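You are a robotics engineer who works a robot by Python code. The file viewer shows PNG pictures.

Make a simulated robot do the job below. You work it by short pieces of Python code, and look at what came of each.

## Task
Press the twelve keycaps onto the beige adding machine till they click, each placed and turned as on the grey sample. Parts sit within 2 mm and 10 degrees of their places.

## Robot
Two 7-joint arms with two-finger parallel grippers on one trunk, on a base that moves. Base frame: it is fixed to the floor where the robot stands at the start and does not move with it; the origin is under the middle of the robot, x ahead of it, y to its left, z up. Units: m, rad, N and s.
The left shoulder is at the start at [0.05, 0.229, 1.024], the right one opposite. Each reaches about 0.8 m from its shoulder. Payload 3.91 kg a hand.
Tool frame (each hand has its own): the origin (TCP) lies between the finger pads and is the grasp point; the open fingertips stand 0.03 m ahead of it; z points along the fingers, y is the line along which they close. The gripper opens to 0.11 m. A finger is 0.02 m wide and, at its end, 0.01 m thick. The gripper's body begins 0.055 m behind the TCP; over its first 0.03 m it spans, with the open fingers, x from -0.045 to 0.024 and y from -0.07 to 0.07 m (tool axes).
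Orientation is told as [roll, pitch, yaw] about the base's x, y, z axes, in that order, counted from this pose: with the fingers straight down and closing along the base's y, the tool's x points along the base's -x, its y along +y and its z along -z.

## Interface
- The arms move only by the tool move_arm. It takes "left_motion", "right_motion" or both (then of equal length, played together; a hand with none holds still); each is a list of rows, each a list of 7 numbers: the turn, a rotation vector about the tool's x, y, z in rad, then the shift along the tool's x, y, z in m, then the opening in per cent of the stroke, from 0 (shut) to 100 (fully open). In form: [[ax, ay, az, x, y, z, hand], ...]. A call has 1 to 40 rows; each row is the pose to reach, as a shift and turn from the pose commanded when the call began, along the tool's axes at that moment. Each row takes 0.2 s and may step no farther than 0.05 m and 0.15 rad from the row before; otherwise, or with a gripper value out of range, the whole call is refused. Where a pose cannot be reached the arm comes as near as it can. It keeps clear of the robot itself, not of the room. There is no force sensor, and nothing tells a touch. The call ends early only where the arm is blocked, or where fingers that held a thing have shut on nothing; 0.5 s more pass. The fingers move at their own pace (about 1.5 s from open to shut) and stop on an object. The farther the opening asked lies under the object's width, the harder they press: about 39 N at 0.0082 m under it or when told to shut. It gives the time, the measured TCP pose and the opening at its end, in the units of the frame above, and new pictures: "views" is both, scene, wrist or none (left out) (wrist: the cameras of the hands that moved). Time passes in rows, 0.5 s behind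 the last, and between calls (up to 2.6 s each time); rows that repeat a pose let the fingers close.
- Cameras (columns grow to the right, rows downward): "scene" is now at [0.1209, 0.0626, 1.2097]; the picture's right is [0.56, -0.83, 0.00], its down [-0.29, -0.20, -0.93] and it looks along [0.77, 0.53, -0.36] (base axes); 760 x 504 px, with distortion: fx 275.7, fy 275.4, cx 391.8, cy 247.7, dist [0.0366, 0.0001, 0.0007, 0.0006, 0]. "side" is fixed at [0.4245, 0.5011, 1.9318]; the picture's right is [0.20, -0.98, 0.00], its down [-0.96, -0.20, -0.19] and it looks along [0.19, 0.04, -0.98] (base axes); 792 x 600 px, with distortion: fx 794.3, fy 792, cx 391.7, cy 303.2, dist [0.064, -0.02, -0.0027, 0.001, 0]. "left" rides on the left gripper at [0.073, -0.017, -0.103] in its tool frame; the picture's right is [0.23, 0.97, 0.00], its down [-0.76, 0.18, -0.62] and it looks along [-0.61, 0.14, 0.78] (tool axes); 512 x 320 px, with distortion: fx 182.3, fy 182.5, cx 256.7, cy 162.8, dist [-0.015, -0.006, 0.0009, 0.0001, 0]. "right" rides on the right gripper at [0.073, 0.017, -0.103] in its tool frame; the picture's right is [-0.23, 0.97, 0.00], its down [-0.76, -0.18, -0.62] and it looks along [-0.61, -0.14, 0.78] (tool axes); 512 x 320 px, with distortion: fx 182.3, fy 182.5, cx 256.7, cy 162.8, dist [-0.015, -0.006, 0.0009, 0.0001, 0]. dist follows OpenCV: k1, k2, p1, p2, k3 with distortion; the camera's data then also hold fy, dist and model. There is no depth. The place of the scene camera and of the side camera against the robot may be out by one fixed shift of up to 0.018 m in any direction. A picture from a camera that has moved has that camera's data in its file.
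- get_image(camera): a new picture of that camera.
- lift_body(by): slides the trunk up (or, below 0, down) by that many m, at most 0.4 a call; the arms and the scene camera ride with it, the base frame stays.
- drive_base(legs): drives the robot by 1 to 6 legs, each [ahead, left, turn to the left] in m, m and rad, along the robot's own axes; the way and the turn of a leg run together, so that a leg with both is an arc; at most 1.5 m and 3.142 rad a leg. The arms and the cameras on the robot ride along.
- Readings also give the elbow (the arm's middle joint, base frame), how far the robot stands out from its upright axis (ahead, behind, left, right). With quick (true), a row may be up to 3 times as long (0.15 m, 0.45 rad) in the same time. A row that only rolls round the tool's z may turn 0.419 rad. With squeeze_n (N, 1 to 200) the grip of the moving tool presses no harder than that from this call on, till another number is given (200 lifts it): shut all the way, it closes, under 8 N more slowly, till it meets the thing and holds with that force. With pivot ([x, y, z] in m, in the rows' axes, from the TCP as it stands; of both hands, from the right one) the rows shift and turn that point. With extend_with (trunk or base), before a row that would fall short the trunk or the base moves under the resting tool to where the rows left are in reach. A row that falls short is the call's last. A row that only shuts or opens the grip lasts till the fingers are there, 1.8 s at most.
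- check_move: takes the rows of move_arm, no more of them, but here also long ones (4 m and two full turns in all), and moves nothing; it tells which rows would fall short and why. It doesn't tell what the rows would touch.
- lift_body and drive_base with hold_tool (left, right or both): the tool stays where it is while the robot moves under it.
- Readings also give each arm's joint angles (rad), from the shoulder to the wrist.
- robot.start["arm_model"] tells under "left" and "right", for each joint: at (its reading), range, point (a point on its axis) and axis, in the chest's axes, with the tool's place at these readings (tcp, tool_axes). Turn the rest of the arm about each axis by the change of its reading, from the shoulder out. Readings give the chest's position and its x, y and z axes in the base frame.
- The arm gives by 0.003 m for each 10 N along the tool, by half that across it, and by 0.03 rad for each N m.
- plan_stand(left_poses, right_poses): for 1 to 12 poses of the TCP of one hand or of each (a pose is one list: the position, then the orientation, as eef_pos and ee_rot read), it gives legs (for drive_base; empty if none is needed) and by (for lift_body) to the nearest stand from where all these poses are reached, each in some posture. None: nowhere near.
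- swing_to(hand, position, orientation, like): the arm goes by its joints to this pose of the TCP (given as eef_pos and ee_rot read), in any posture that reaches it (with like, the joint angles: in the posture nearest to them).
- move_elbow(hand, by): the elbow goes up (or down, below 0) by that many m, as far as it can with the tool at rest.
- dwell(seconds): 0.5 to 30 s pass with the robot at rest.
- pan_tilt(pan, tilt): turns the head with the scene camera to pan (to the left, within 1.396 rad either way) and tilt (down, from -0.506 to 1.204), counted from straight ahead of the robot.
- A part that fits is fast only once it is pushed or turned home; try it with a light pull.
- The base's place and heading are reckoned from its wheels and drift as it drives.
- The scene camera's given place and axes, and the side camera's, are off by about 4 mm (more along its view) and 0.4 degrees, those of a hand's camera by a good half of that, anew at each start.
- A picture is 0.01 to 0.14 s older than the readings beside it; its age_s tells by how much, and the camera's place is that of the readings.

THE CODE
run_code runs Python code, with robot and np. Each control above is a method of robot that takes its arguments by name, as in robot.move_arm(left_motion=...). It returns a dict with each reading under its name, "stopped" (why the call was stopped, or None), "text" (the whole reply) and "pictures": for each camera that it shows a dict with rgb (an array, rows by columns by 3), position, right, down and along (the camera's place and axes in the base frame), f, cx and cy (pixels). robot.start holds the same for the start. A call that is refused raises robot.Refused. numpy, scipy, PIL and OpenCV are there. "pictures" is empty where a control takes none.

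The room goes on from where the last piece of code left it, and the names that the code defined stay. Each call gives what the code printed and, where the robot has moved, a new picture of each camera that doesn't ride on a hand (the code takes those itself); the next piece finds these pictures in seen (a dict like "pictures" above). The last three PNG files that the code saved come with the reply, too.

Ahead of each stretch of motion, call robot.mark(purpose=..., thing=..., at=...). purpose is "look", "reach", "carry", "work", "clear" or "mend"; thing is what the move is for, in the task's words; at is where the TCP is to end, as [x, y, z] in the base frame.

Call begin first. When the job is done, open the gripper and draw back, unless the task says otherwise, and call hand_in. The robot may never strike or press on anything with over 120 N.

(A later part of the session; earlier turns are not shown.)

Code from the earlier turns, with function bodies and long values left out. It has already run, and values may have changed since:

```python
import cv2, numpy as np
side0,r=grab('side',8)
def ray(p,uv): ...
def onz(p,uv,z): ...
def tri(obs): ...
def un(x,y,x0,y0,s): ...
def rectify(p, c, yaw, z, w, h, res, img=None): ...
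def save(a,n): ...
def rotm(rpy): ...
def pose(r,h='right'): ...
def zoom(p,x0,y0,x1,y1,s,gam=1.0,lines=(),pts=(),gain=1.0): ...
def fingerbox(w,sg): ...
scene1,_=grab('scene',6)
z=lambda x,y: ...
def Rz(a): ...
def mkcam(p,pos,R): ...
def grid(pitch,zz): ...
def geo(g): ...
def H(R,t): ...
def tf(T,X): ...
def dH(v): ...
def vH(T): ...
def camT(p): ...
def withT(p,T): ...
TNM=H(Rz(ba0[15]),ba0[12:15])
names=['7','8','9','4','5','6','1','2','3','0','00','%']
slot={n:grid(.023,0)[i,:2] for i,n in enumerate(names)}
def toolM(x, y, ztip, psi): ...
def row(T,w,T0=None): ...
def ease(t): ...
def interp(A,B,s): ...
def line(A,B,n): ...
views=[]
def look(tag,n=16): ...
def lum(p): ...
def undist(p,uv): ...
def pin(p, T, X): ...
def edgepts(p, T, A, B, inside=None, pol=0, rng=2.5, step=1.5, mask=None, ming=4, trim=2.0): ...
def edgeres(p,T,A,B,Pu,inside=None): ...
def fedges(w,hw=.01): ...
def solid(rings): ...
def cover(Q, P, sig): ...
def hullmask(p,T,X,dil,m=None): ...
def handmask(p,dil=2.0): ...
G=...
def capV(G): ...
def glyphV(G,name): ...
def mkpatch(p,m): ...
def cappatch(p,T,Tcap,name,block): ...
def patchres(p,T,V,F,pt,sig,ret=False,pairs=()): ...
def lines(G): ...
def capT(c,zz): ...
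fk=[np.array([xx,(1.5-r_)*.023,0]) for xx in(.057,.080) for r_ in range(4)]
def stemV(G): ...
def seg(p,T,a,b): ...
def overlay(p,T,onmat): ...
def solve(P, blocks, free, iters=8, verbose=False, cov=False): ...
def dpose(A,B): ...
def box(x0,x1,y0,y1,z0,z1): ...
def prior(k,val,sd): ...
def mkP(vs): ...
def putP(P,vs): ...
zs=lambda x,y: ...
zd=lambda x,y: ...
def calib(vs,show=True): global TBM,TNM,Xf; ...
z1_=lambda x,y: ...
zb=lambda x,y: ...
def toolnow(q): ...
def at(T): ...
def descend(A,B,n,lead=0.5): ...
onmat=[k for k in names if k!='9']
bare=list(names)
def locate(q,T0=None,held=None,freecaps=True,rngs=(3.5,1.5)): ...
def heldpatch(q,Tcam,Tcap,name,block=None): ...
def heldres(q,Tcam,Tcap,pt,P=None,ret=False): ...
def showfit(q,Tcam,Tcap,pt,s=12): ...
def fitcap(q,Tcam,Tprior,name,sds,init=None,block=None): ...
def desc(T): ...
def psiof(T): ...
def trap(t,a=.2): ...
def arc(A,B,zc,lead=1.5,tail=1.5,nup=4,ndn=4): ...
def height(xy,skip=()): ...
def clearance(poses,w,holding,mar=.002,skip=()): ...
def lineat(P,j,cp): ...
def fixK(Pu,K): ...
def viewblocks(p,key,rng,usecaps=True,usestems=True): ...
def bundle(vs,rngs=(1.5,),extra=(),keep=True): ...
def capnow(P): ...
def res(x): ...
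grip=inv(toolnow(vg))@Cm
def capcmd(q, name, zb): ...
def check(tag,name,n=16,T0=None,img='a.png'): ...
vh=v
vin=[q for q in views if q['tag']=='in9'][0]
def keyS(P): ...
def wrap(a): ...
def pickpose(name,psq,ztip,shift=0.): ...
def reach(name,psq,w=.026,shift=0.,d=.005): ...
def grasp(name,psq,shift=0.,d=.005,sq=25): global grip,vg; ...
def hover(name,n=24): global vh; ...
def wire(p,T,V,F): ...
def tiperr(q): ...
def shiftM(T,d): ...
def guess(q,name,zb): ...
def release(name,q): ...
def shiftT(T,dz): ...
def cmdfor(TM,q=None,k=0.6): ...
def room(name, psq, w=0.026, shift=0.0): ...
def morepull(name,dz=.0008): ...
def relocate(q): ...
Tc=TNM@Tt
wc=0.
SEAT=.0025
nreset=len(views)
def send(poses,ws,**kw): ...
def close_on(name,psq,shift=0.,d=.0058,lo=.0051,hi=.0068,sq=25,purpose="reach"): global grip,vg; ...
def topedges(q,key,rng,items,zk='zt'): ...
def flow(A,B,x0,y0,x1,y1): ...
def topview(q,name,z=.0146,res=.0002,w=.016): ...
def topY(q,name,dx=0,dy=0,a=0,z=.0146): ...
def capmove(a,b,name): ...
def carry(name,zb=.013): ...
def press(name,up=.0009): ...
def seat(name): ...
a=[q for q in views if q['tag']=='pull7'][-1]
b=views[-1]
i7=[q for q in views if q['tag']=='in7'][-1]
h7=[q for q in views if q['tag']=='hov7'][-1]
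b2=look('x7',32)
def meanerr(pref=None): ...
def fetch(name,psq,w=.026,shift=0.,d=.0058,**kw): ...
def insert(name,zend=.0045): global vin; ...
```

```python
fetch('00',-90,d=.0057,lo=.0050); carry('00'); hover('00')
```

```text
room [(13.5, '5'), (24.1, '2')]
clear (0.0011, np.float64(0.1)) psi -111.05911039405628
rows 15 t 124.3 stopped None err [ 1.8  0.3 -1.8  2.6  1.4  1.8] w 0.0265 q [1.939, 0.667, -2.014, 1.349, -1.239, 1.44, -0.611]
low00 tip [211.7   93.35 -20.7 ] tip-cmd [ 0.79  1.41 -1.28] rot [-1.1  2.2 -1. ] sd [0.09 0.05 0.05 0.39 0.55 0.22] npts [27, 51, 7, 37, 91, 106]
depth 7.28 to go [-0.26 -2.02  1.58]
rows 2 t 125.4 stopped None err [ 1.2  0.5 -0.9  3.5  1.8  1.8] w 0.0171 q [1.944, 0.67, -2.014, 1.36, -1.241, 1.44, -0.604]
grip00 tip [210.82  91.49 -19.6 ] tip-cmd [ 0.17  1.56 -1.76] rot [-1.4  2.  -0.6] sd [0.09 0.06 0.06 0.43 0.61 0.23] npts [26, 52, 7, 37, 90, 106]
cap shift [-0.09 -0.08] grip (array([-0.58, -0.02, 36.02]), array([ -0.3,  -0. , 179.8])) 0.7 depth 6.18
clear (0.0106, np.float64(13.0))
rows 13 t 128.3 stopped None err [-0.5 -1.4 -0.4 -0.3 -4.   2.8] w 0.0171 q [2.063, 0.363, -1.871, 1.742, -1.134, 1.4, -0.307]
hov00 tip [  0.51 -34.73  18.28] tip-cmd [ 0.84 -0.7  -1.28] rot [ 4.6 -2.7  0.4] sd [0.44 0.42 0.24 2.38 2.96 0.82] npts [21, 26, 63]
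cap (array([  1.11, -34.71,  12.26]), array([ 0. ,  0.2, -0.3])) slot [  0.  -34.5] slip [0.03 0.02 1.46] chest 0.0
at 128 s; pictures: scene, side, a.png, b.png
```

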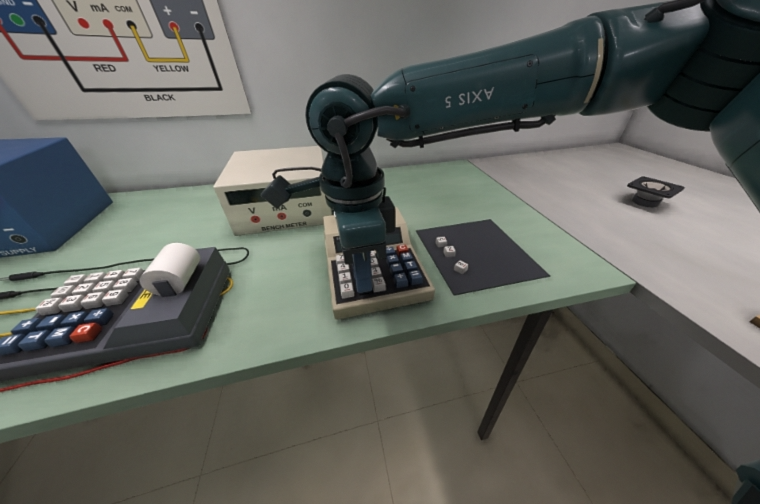

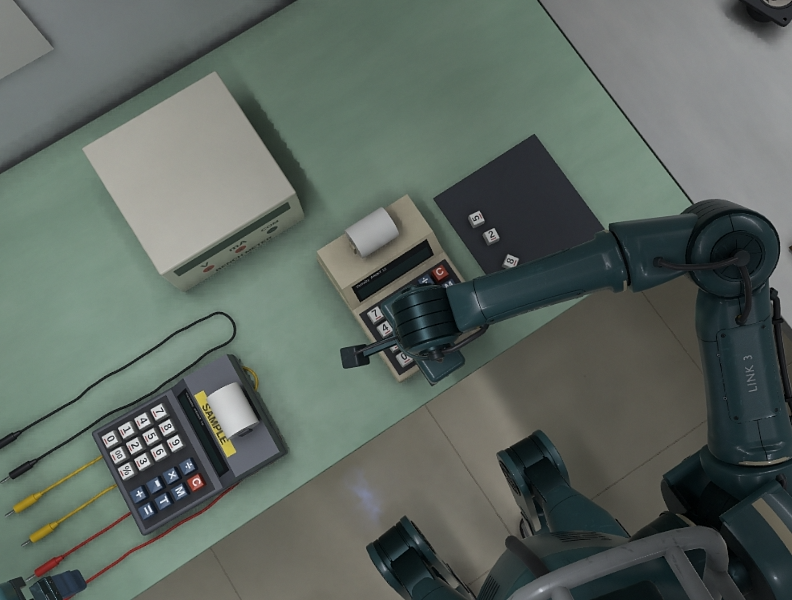

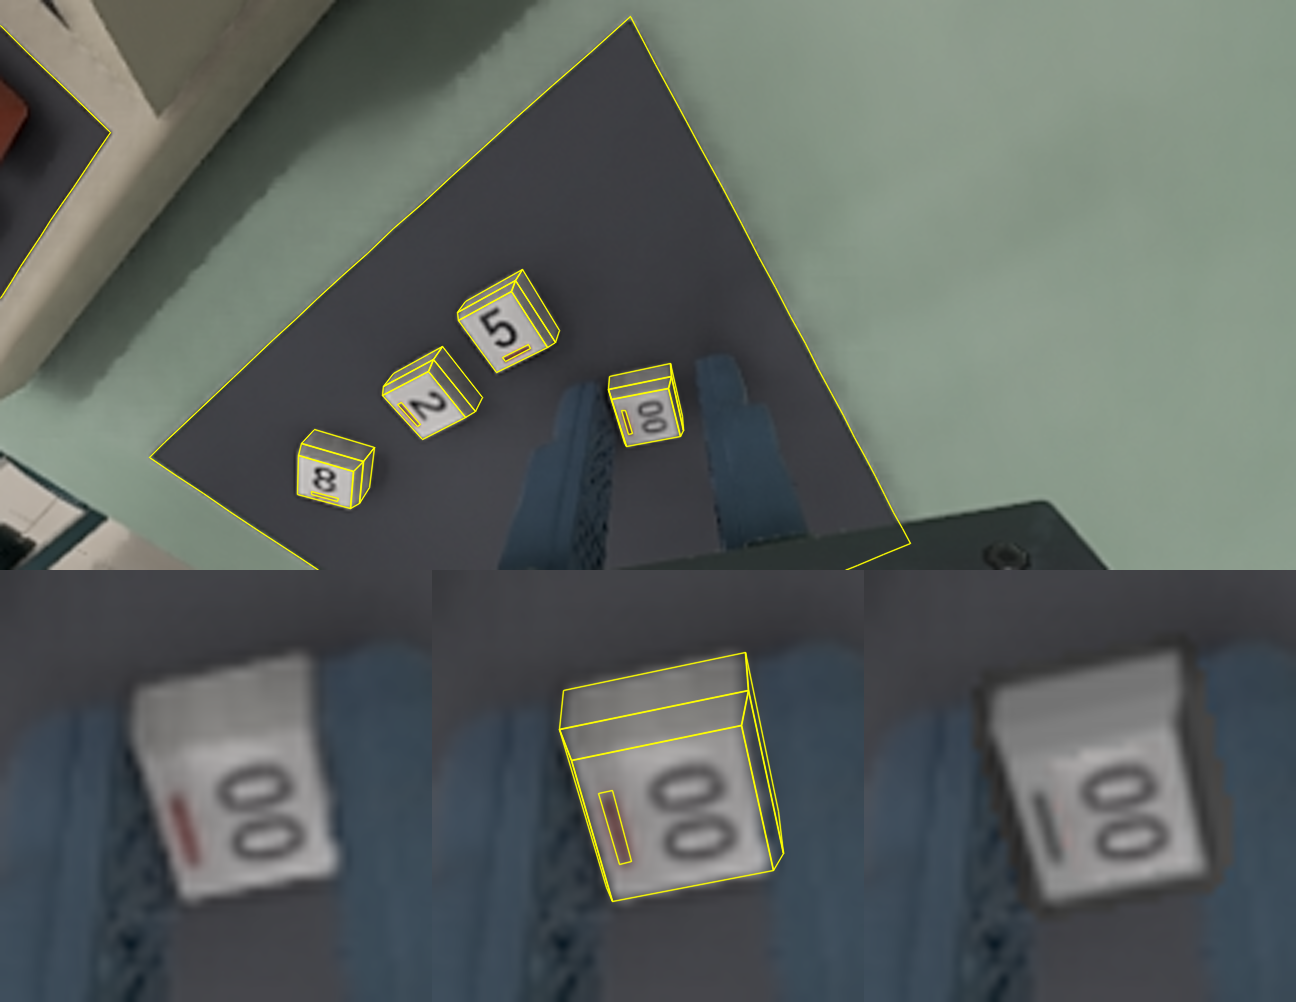

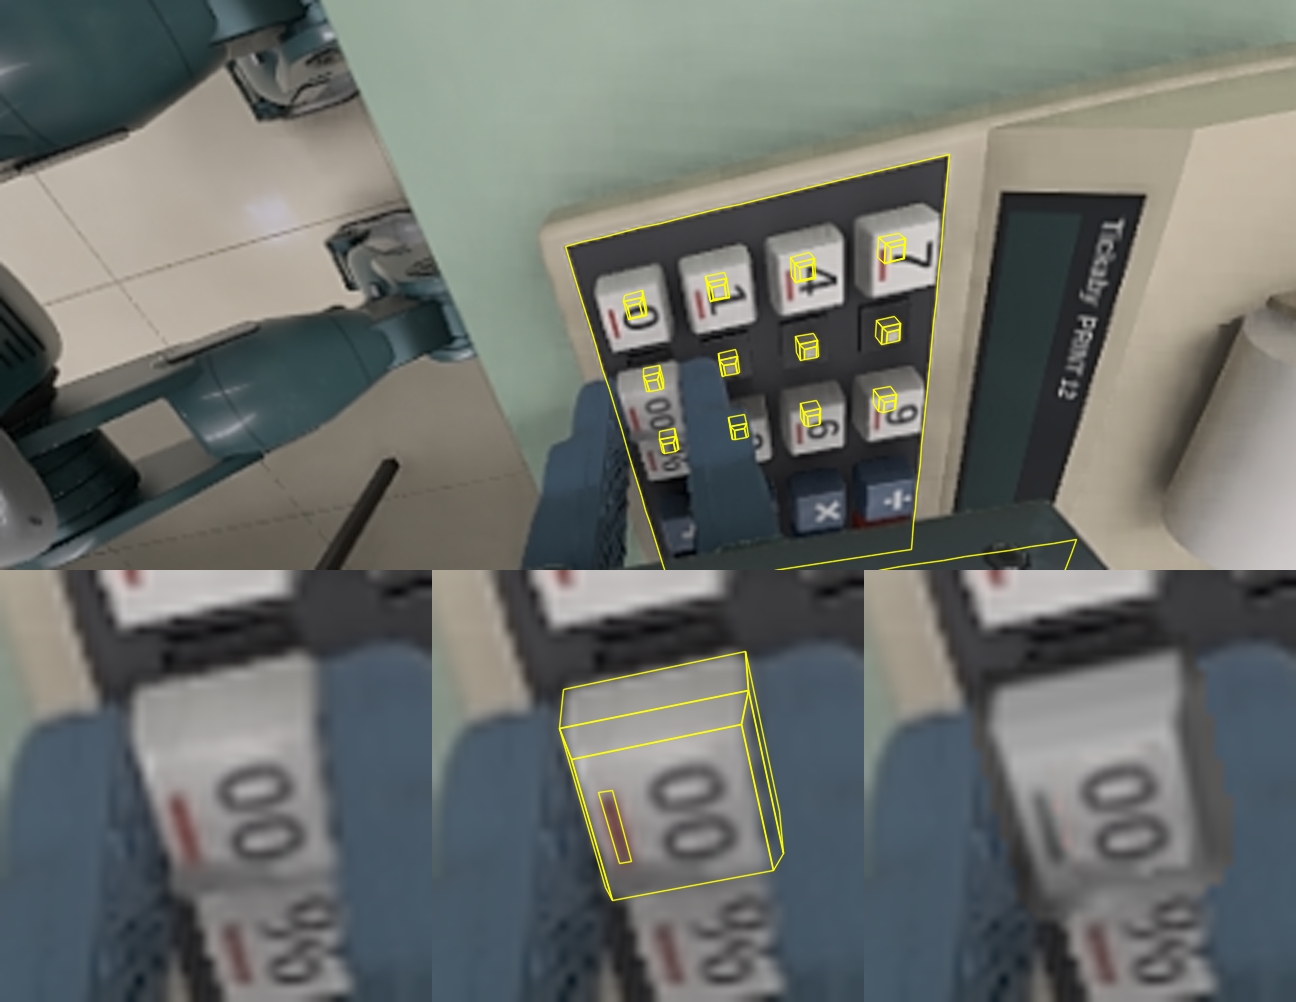

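```python
_vb=viewblocks; G.update(zt=.0147,bk=-.05)
def viewblocks(p,key,rng,**kw):
    B=_vb(p,key,rng,**kw)
    if 'w' in p and rng<=1.5 and p['T'][0,3]<.11: B+=topedges(p,key,1.3,fk+[slot[k] for k in names if k not in p['bare']])[0]
    return B
C0=toolnow(vh)@grip
C=locate(vh,T0=vh['T'].copy(),held=grip,freecaps=False)@grip; print(desc(C))
assert np.linalg.norm((C-C0)[:3,3])<.0006
seat('00')
```

```text
hov00 tip [  0.47 -34.69  18.37] tip-cmd [ 0.79 -0.66 -1.19] rot [ 4.1 -7.6  0.7] sd [0.2  0.24 0.14 1.37 1.41 0.6 ] npts [21, 26, 63]
(array([  1.09, -34.68,  12.35]), array([ 0. ,  0.2, -0.6]))
rows 4 t 129.4 stopped None err [-1.2 -0.3 -0.8 -1.8 -2.7  3.5] w 0.0171 q [2.049, 0.358, -1.878, 1.745, -1.148, 1.384, -0.302]
chest 0.0001
in00 tip [ -0.68 -34.2    9.93] tip-cmd [ 0.16 -0.23 -1.41] rot [ 4.1 -7.1  1.5] sd [0.18 0.22 0.13 1.32 1.36 0.6 ] npts [22, 24, 66]
  rigid grip -> (array([ -0.06, -34.18,   3.91]), array([ 0. ,  0.2, -0.6]))  on-stem z 3.83  slip [-0.2   0.02  2.85]
rows 8 t 131.1 stopped None err [-0.6 -0.3 -3.  -3.9 -2.   4.2] w 0.0171 q [2.044, 0.358, -1.878, 1.745, -1.15, 1.386, -0.302]
chest 0.0002 [0.2299, 0.2328, 1.0238]
pull00 tip [ -0.46 -34.59   8.23] tip-cmd [ 0.07 -0.5  -2.14] rot [-0.3 -7.7  1.6] sd [0.18 0.21 0.13 1.29 1.36 0.61] npts [22, 23, 67]
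  rigid grip -> (array([  0.17, -34.6 ,   2.21]), array([ 0. , -0. , -0.6]))  on-stem z 1.73  slip [0.53 0.12 0.35]
rows 1 t 131.7 stopped None err [-0.8 -1.   0.1  2.3  5.9  2.3] w 0.0206 q [2.042, 0.363, -1.874, 1.744, -1.148, 1.384, -0.304]
open00 tip [ -0.96 -34.24   9.51] tip-cmd [-0.43 -0.15 -0.85] rot [-0.7 -0.1  1.3] sd [0.19 0.21 0.13 1.25 1.38 0.58] npts [23, 27, 66]
  rigid grip -> (array([ -0.38, -34.26,   3.49]), array([-0. , -0.1, -0.2]))  on-stem z 2.19  slip [  0.82  -0.05 -10.19]
SPRING BACK 1.29 mm
cap moved [ 0.04 -0.05  0.44] hand moved [-0.47  0.35  1.29] mean err [-0.1562 -0.4363 -0.6519]
at 132 s; pictures: scene, side, a.png, c.png
```

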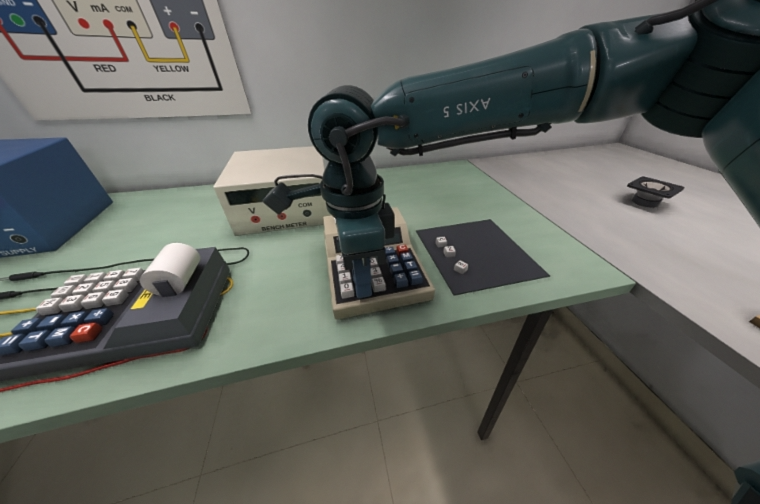

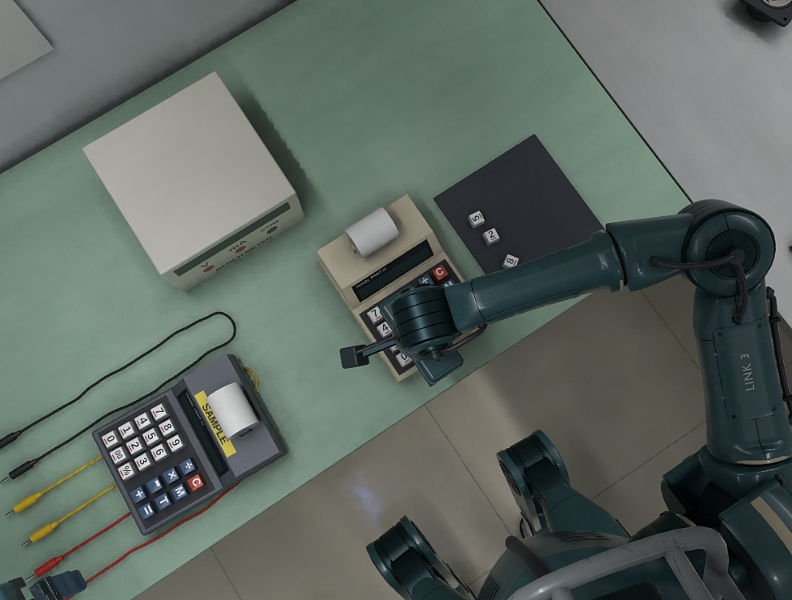

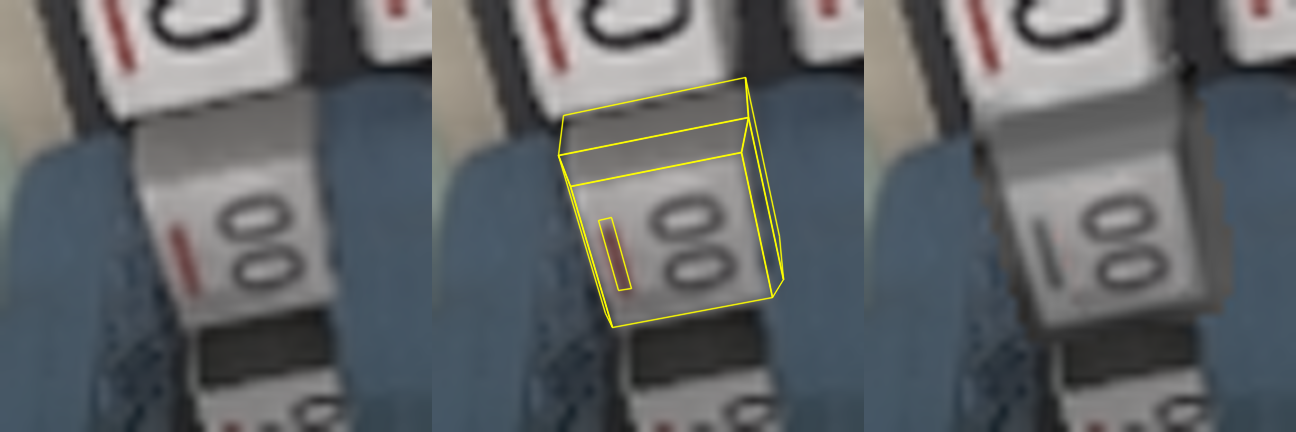

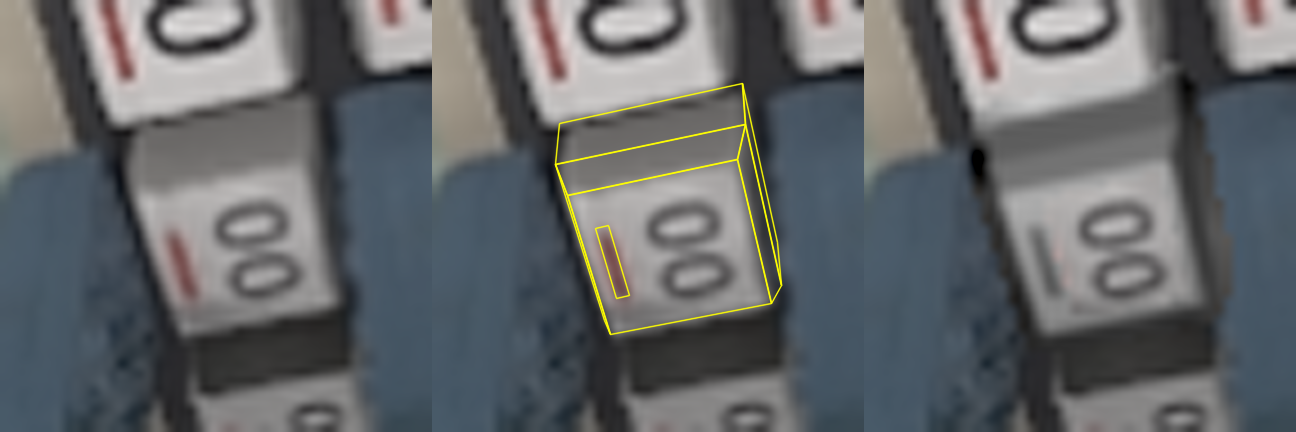

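```python
s1=withT(scene1,scene1['T']); d_=ray(s1,z1_(280,66))[0]
for y_ in(.105,.12,.135): print('roll top at most',s1['position']+d_*(y_-s1['position'][1])/d_[1])
zr=(s1['position']+d_*(.12-s1['position'][1])/d_[1])[2]; print(onz(withT(side0,side0['T']),[zb(262,362),zb(445,240),zb(178,235),zb(360,112)],.052))
assert zr<.088
fetch('8',-90,d=.0057,lo=.0050); carry('8'); hover('8')
```

```text
roll top at most [0.027  0.105  0.0829]
roll top at most [0.029  0.12   0.0754]
roll top at most [0.031 0.135 0.068]
[[0.0009 0.1003 0.052 ]
 [0.0585 0.1016 0.052 ]
 [0.0012 0.141  0.052 ]
 [0.0591 0.1429 0.052 ]]
room [(12.2, '2'), (43.5, '5')]
clear (0.0019, np.float64(0.1)) psi -56.52823070738846
rows 11 t 134.2 stopped None err [ 0.6  0.2 -1.   0.9  2.1  1.1] w 0.0258 q [1.969, 0.831, -1.92, 1.812, -1.321, 1.466, -1.239]
low8 tip [176.53  -0.62 -19.73] tip-cmd [ 1.55  0.88 -0.6 ] rot [-1.5 -7.   0. ] sd [0.09 0.08 0.06 0.51 0.74 0.24] npts [10, 72, 64, 11, 106]
depth 6.31 to go [-0.98 -1.12  0.61]
rows 1 t 135.0 stopped None err [ 0.6  0.2 -0.9  0.9  2.1  1.1] w 0.0173 q [1.969, 0.833, -1.92, 1.812, -1.321, 1.466, -1.239]
grip8 tip [176.55  -0.6  -19.83] tip-cmd [ 1.56  0.89 -0.7 ] rot [ 0.8 -8.7  0. ] sd [0.11 0.1  0.07 0.6  0.84 0.25] npts [10, 73, 64, 11, 106]
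cap shift [-0.44  0.22] grip (array([ 1.74,  0.05, 35.77]), array([  -0.7,    0.1, -179.7])) 0.51 depth 6.41
clear (0.0096, np.float64(8.4))
rows 11 t 137.6 stopped None err [ 0.  -0.2 -0.8  1.   0.2  1. ] w 0.0173 q [1.99, 0.284, -1.88, 1.442, -1.148, 1.456, -0.515]
hov8 tip [ 1.78 35.05 18.71] tip-cmd [-0.1   0.13 -0.72] rot [-1.9  0.8 -2.4] sd [0.27 0.29 0.19 1.76 1.78 0.76] npts [22, 6, 56]
cap (array([ 0.03, 35.07, 12.94]), array([-0.1,  0. ,  0.3])) slot [ 0.  34.5] slip [-0.03  0.03 -7.42] chest 0.0001
at 138 s; pictures: scene, side, a.png, b.png
```

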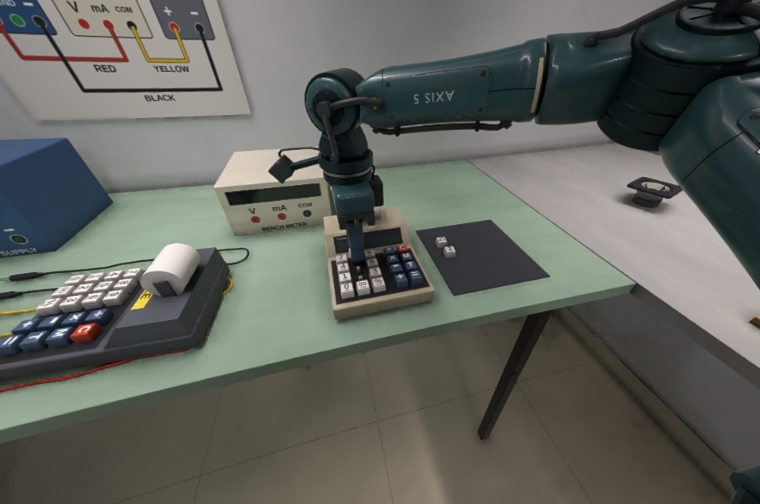

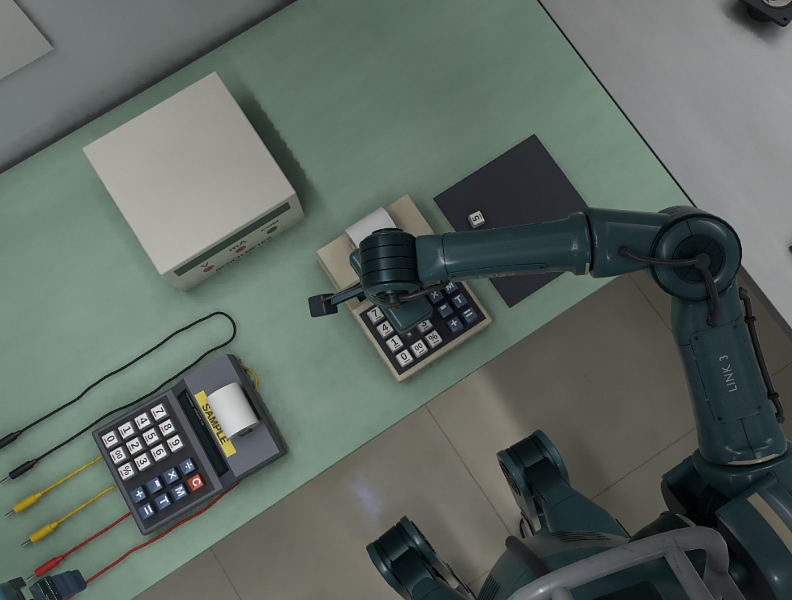

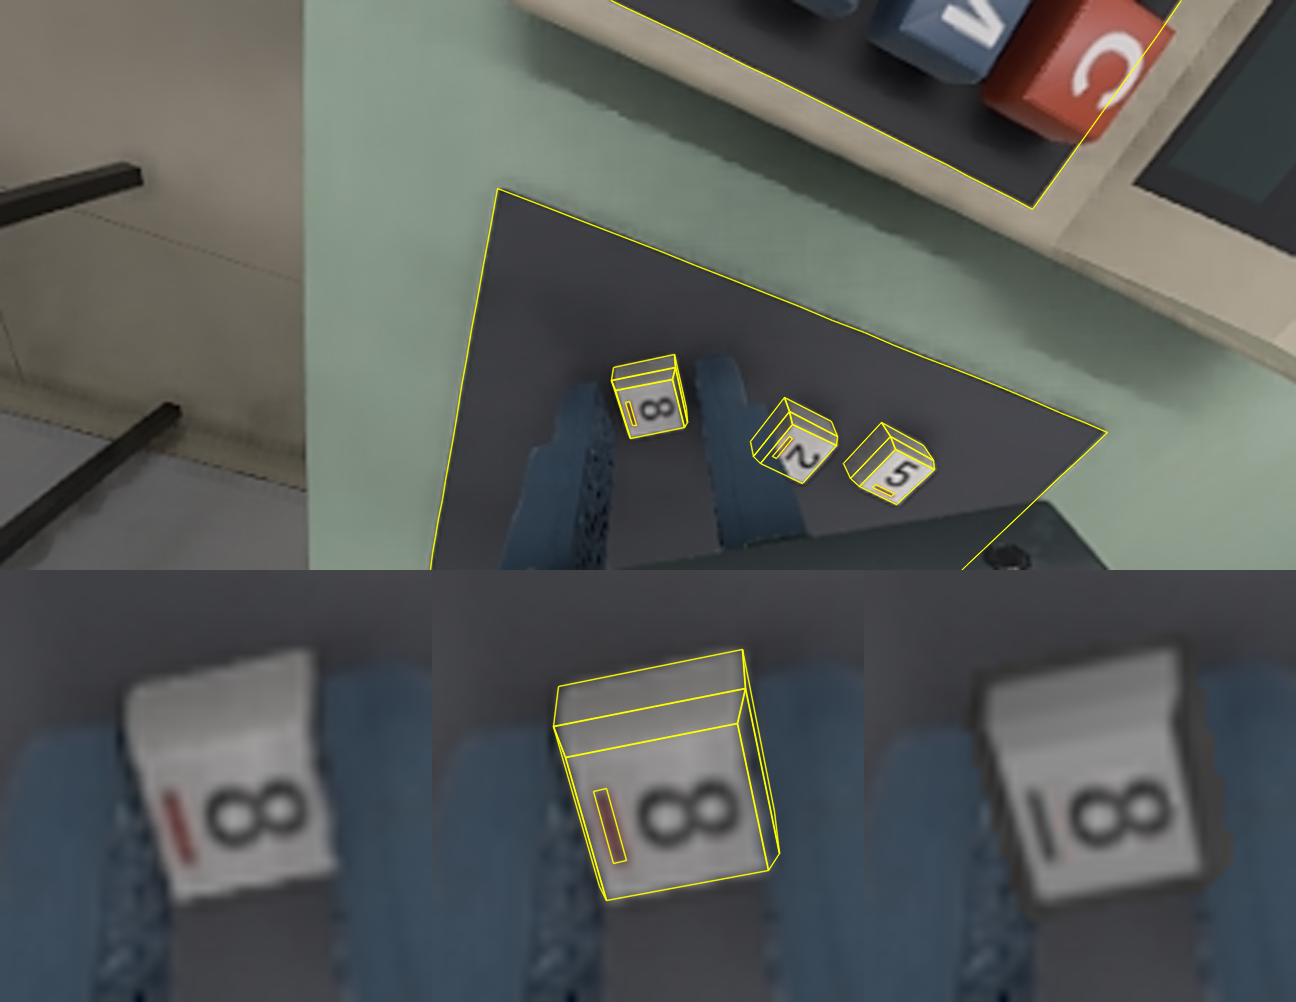

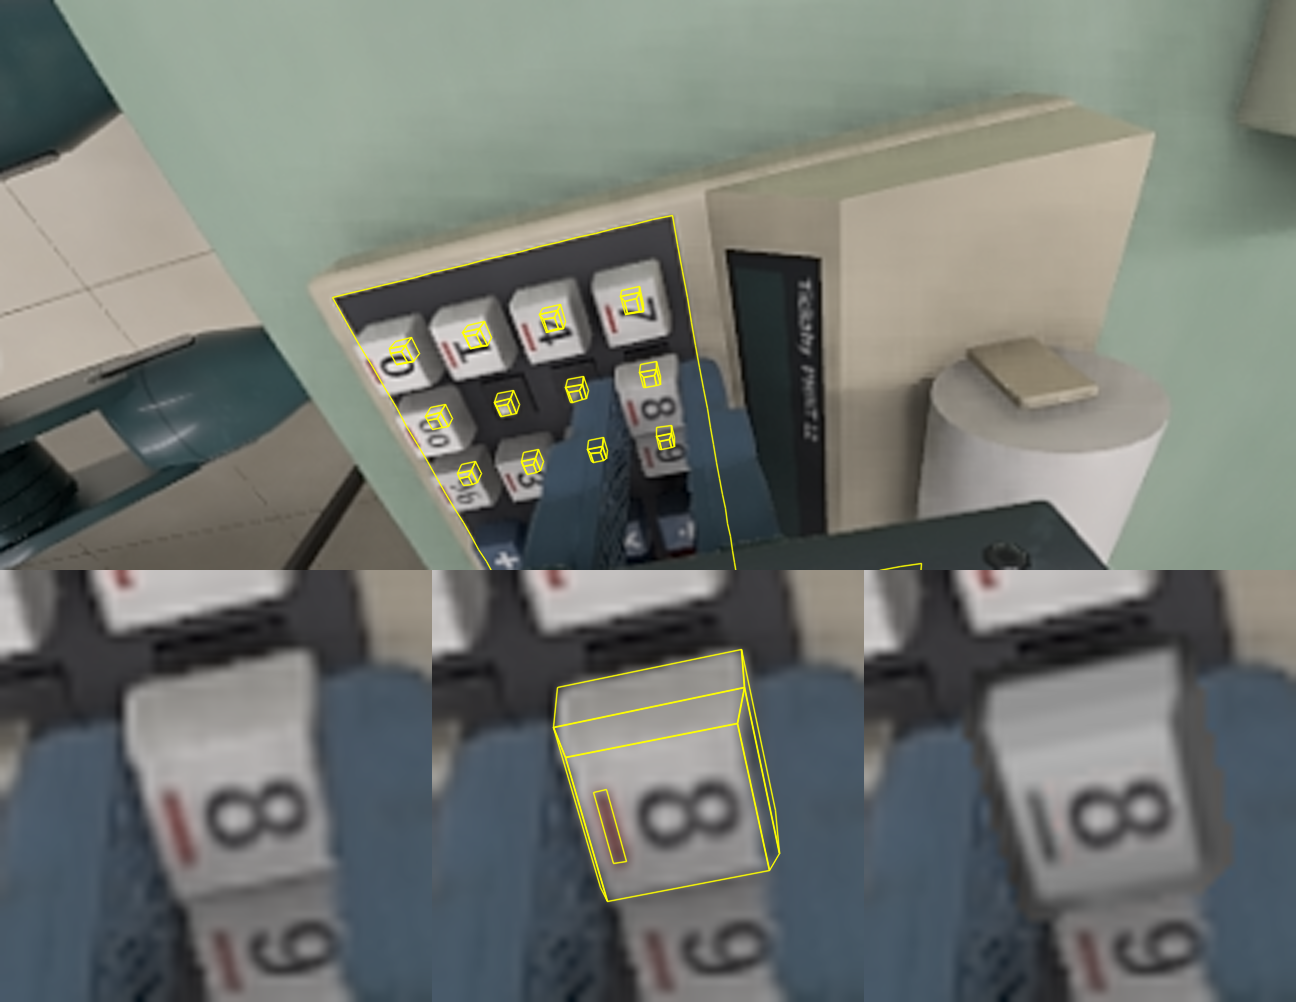

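```python
seat('8')
```

```text
rows 4 t 138.5 stopped None err [-0.1  1.2  2.8  4.6 -1.8 -3.5] w 0.0173 q [1.979, 0.283, -1.883, 1.443, -1.157, 1.443, -0.511]
chest 0.0004
in8 tip [ 0.86 36.05 13.59] tip-cmd [-1.02  1.38  2.63] rot [ 2.1  2.9 -5.5] sd [0.26 0.26 0.19 1.67 1.75 0.79] npts [20, 6, 57]
  rigid grip -> (array([-0.9 , 36.1 ,  7.82]), array([-0.2,  0.2,  0.4]))  on-stem z 6.07  slip [-0.09  0.04 -4.68]
Traceback (most recent call last):
  File "code59", line 1, in <module>
    seat('8')
    ~~~~^^^^^
  File "code50", line 3, in seat
    assert insert(name),'not in'
           ~~~~~~^^^^^^
AssertionError: not in
at 139 s; pictures: scene, side
```

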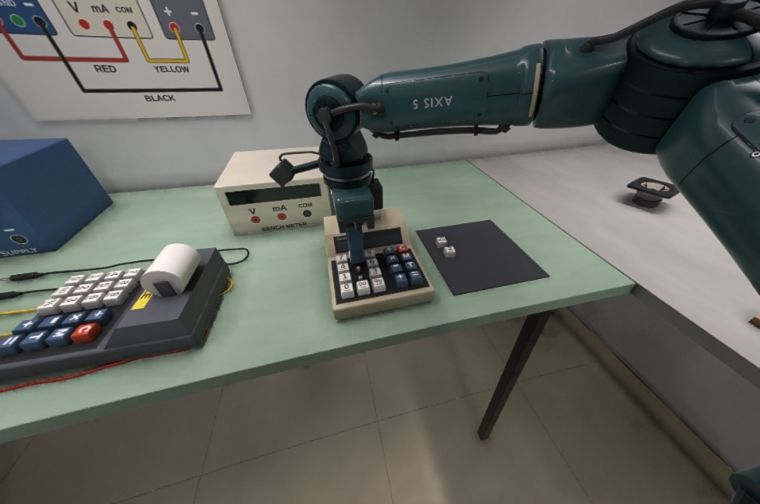

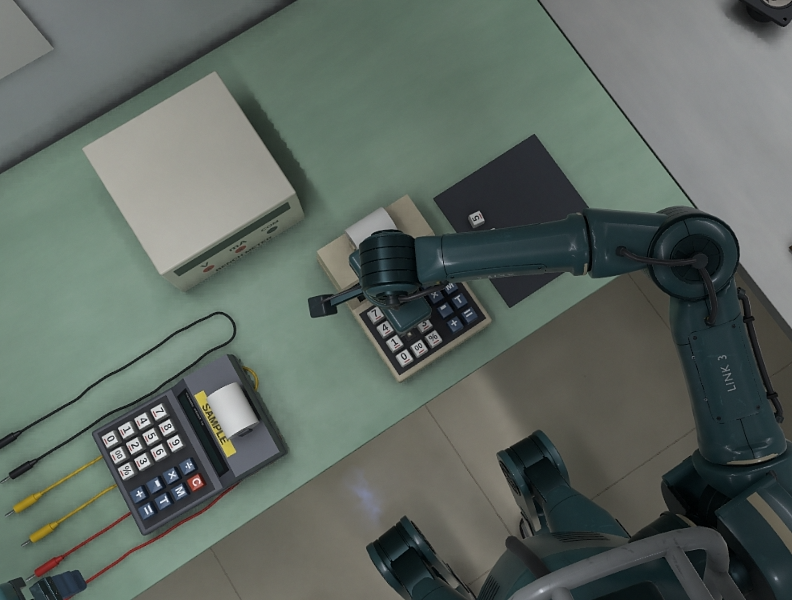

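```python
C=toolnow(vin)@grip; e=slot['8']-C[:2,3]; vin['tag']='caught8'
ps=[shiftM(Tc,np.r_[e*k,dz]) for k,dz in((.5,.004),(1,.004),(1,.0015),(1,0))]
robot.mark(purpose="mend",thing="keycap 8",at=at(ps[-1]))
r=send(ps,[0]*len(ps)); print('chest',r['chest axes'][0][2])
vin,C=check('in8','8',T0=guess(vin,'8',.005))
```

```text
rows 4 t 139.5 stopped None err [ 0.3  1.3  0.5  3.2 -1.9 -1.5] w 0.0173 q [1.979, 0.29, -1.883, 1.456, -1.161, 1.44, -0.506]
chest -0.0001
in8 tip [ 1.94 34.1  11.13] tip-cmd [-0.84  1.02  0.17] rot [-1.   1.7 -5.3] sd [0.25 0.26 0.18 1.63 1.7  0.77] npts [21, 6, 58]
  rigid grip -> (array([ 0.19, 34.12,  5.36]), array([-0.2,  0.1,  0.3]))  on-stem z 5.91  slip [-0.1   0.03 -4.06]
at 140 s; pictures: scene, side, a.png
```

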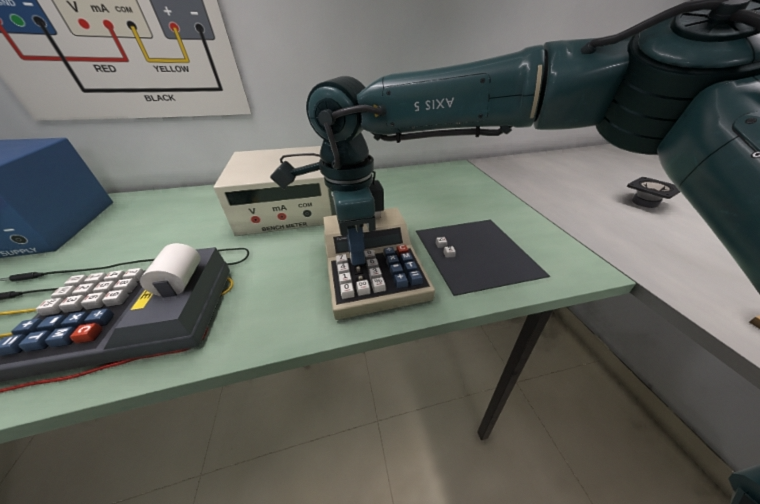

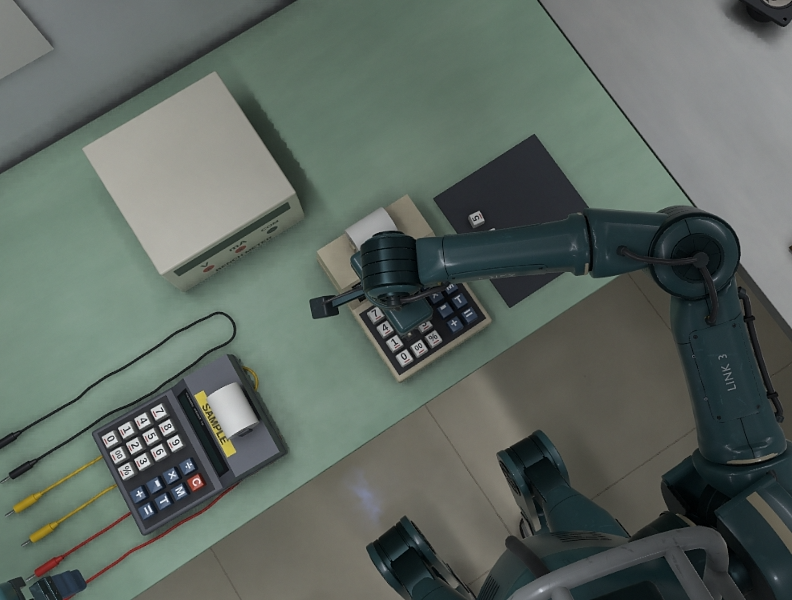

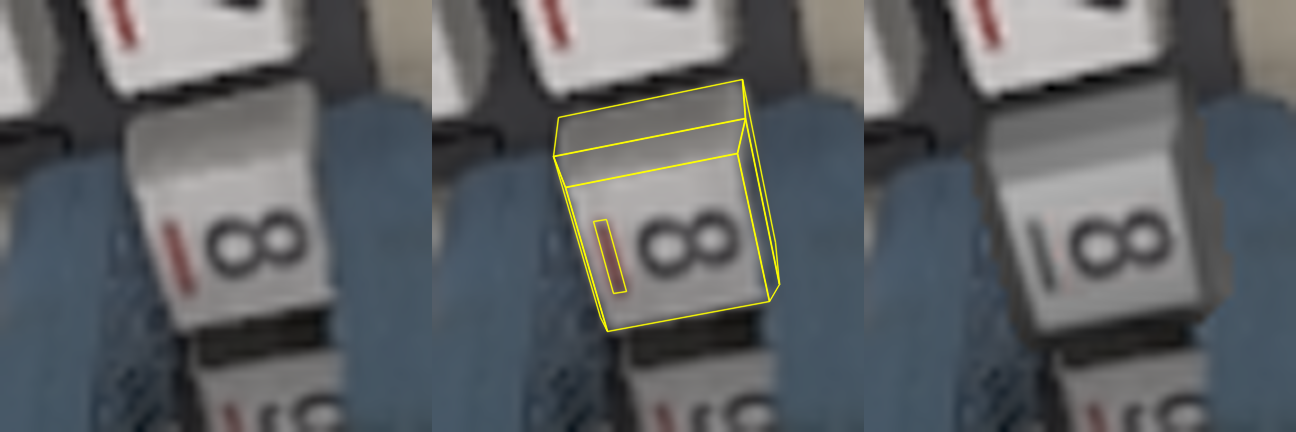

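```python
def press(name,up=.0009):
    d=(tiperr(vin)-meanerr())*[.5,.5,.6]
    ps=[shiftM(capcmd(vin,name,SEAT+dz),d*[k,k,1]) for dz,k in((-.001,.2),(-.005,.5),(-.0068,.8),(-.0068,1),(-.003,1),(0,1),(up,1),(up,1))]
    robot.mark(purpose="work",thing="keycap "+name,at=at(capcmd(vin,name,SEAT)))
    r=send(ps,[0]*len(ps)); print('chest',r['chest axes'][0][2],r['chest position'])
    return check('pull'+name,name,T0=guess(vin,name,SEAT+.0003),img='a.png')
q,C=press('8')
if C[2,3]<SEAT+.00035:
    release('8',q); bare.remove('8'); print('cap moved',capmove(q,views[-1],'8'),capmove(q,views[-1],'7'),'hand moved',np.round((tf(toolnow(views[-1]),[0,0,.025])-tf(toolnow(q),[0,0,.025]))*1e3,2))
```

```text
rows 8 t 141.2 stopped None err [-1.2 -1.  -0.1  3.8  3.1  1.7] w 0.0173 q [1.97, 0.291, -1.881, 1.456, -1.164, 1.436, -0.515]
chest 0.0001 [0.23, 0.2332, 1.0247]
pull8 tip [ 1.67 34.47  8.16] tip-cmd [-0.6   0.34 -1.31] rot [-0.8  5.2 -0.4] sd [0.24 0.25 0.18 1.65 1.71 0.77] npts [20, 5, 59]
  rigid grip -> (array([-0.1 , 34.48,  2.39]), array([0.3, 0.1, 0.6]))  on-stem z 2.30  slip [ 0.01  0.03 -1.43]
rows 1 t 141.8 stopped None err [ 0.1 -0.5 -1.6  4.5  3.8  1.7] w 0.021 q [1.969, 0.293, -1.883, 1.454, -1.166, 1.436, -0.517]
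open8 tip [ 3.07 35.05  7.73] tip-cmd [ 0.8   0.92 -1.73] rot [-1.6  4.8 -1.3] sd [0.23 0.24 0.17 1.54 1.63 0.74] npts [21, 6, 59]
  rigid grip -> (array([ 1.3 , 35.06,  1.97]), array([0.2, 0. , 0.5]))  on-stem z 2.36  slip [ 1.05 -0.63 -2.71]
SPRING BACK -0.42 mm
cap moved [ 0.01 -0.   -0.65] [-0.01 -0.01 -0.44] hand moved [ 1.4   0.59 -0.42]
at 142 s; pictures: scene, side, a.png, c.png
```

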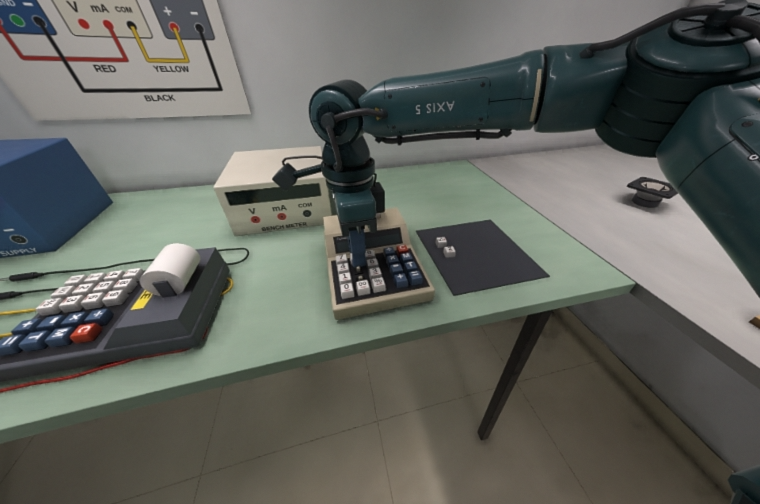

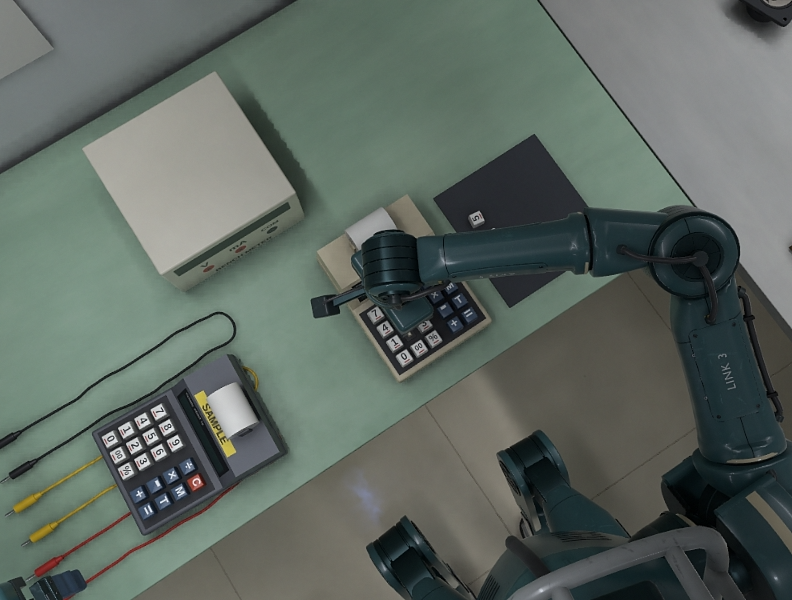

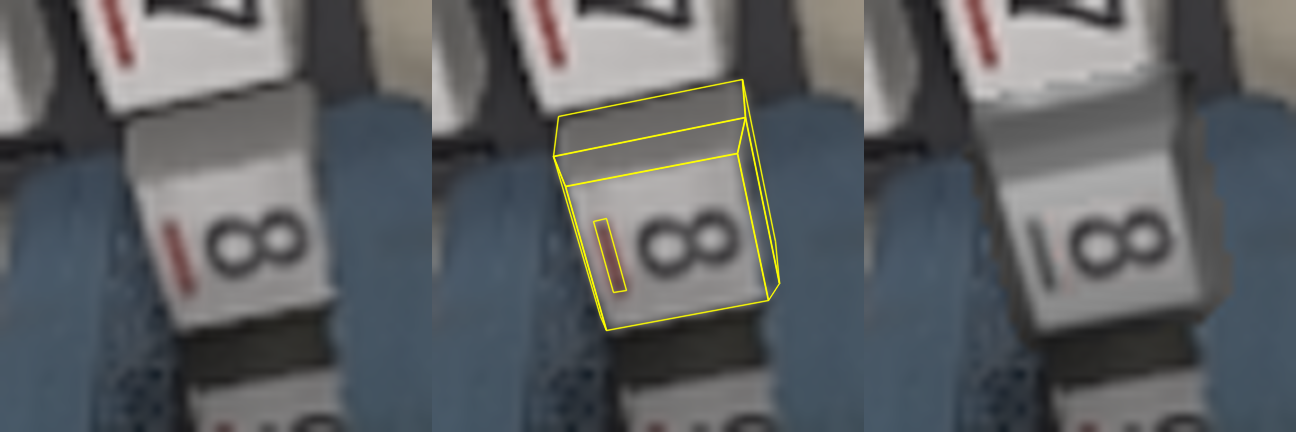

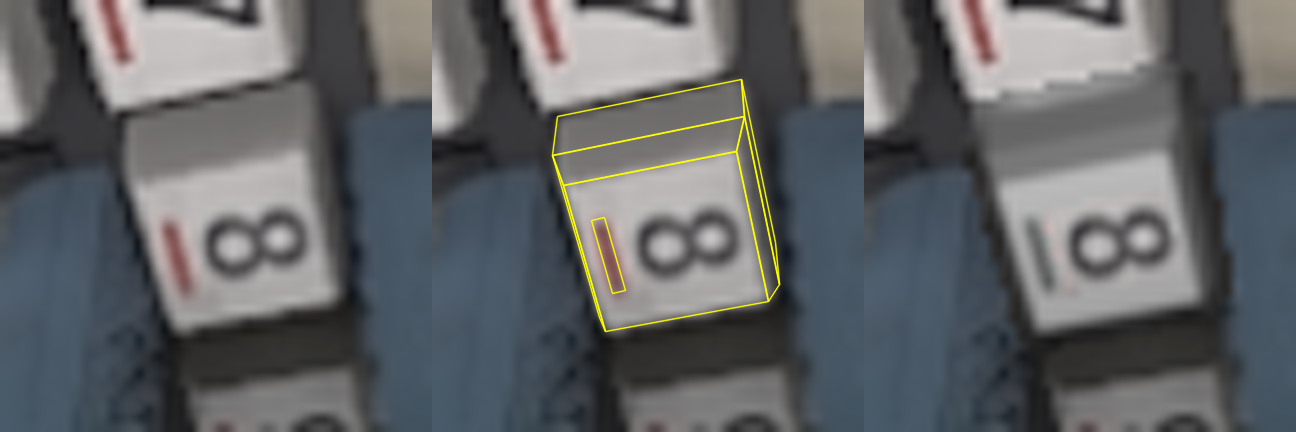

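```python
qo=views[-1]; B=shiftM(Tc,[-.001,-.0005,.0005])
robot.mark(purpose="work",thing="keycap 8",at=at(B))
r=send([B,B],[wc,0],squeeze_n=25)
qa=look('regrip8'); locate(qa,T0=q['T'].copy(),held=grip,freecaps=False)
B=shiftM(Tc,[0,0,.0008]); r=send([B,B],[0,0])
qb=look('repull8'); locate(qb,T0=qa['T'].copy(),held=grip,freecaps=False)
rise=(toolnow(qb)-toolnow(qa))[2,3]; print('rise',rise*1e3,capmove(qo,qb,'8'),capmove(qo,qb,'7'))
if abs(rise)<.0002:
    release('8',qb); print(capmove(qb,views[-1],'8'),capmove(qb,views[-1],'7'))
```

```text
rows 2 t 142.6 stopped None err [ 1.  -0.1 -1.2  1.7 -0.5 -0.3] w 0.017 q [1.972, 0.29, -1.881, 1.456, -1.166, 1.438, -0.511]
regrip8 tip [ 2.27 34.43  8.57] tip-cmd [ 1.    0.8  -1.39] rot [ 0.4  1.3 -2.3] sd [0.24 0.25 0.18 1.6  1.66 0.76] npts [21, 6, 59]
rows 2 t 143.1 stopped None err [ 0.9 -0.  -2.   1.7 -0.5 -0.3] w 0.017 q [1.972, 0.29, -1.883, 1.457, -1.166, 1.44, -0.51]
repull8 tip [ 2.23 34.44  8.58] tip-cmd [ 0.97  0.82 -2.19] rot [ 0.5  0.5 -2.1] sd [0.24 0.25 0.18 1.6  1.67 0.76] npts [21, 6, 59]
rise 0.002425111194651053 [-0.06  0.01  0.19] [0.05 0.02 0.7 ]
rows 1 t 143.7 stopped None err [-1.2 -1.  -1.5  5.4 -3.9 -0.3] w 0.0211 q [1.974, 0.286, -1.881, 1.457, -1.166, 1.44, -0.508]
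open8 tip [ 0.66 34.12  9.9 ] tip-cmd [-0.61  0.49 -0.86] rot [ 3.   1.1 -3.2] sd [0.25 0.26 0.19 1.66 1.74 0.79] npts [19, 4, 58]
  rigid grip -> (array([-1.09, 34.16,  4.13]), array([0.1, 0.3, 0.3]))  on-stem z 2.34  slip [  0.22   0.67 -12.2 ]
SPRING BACK 1.33 mm
[ 0.04  0.03 -0.34] [ 0.    0.03 -0.25]
at 144 s; pictures: scene, side, c.png
```

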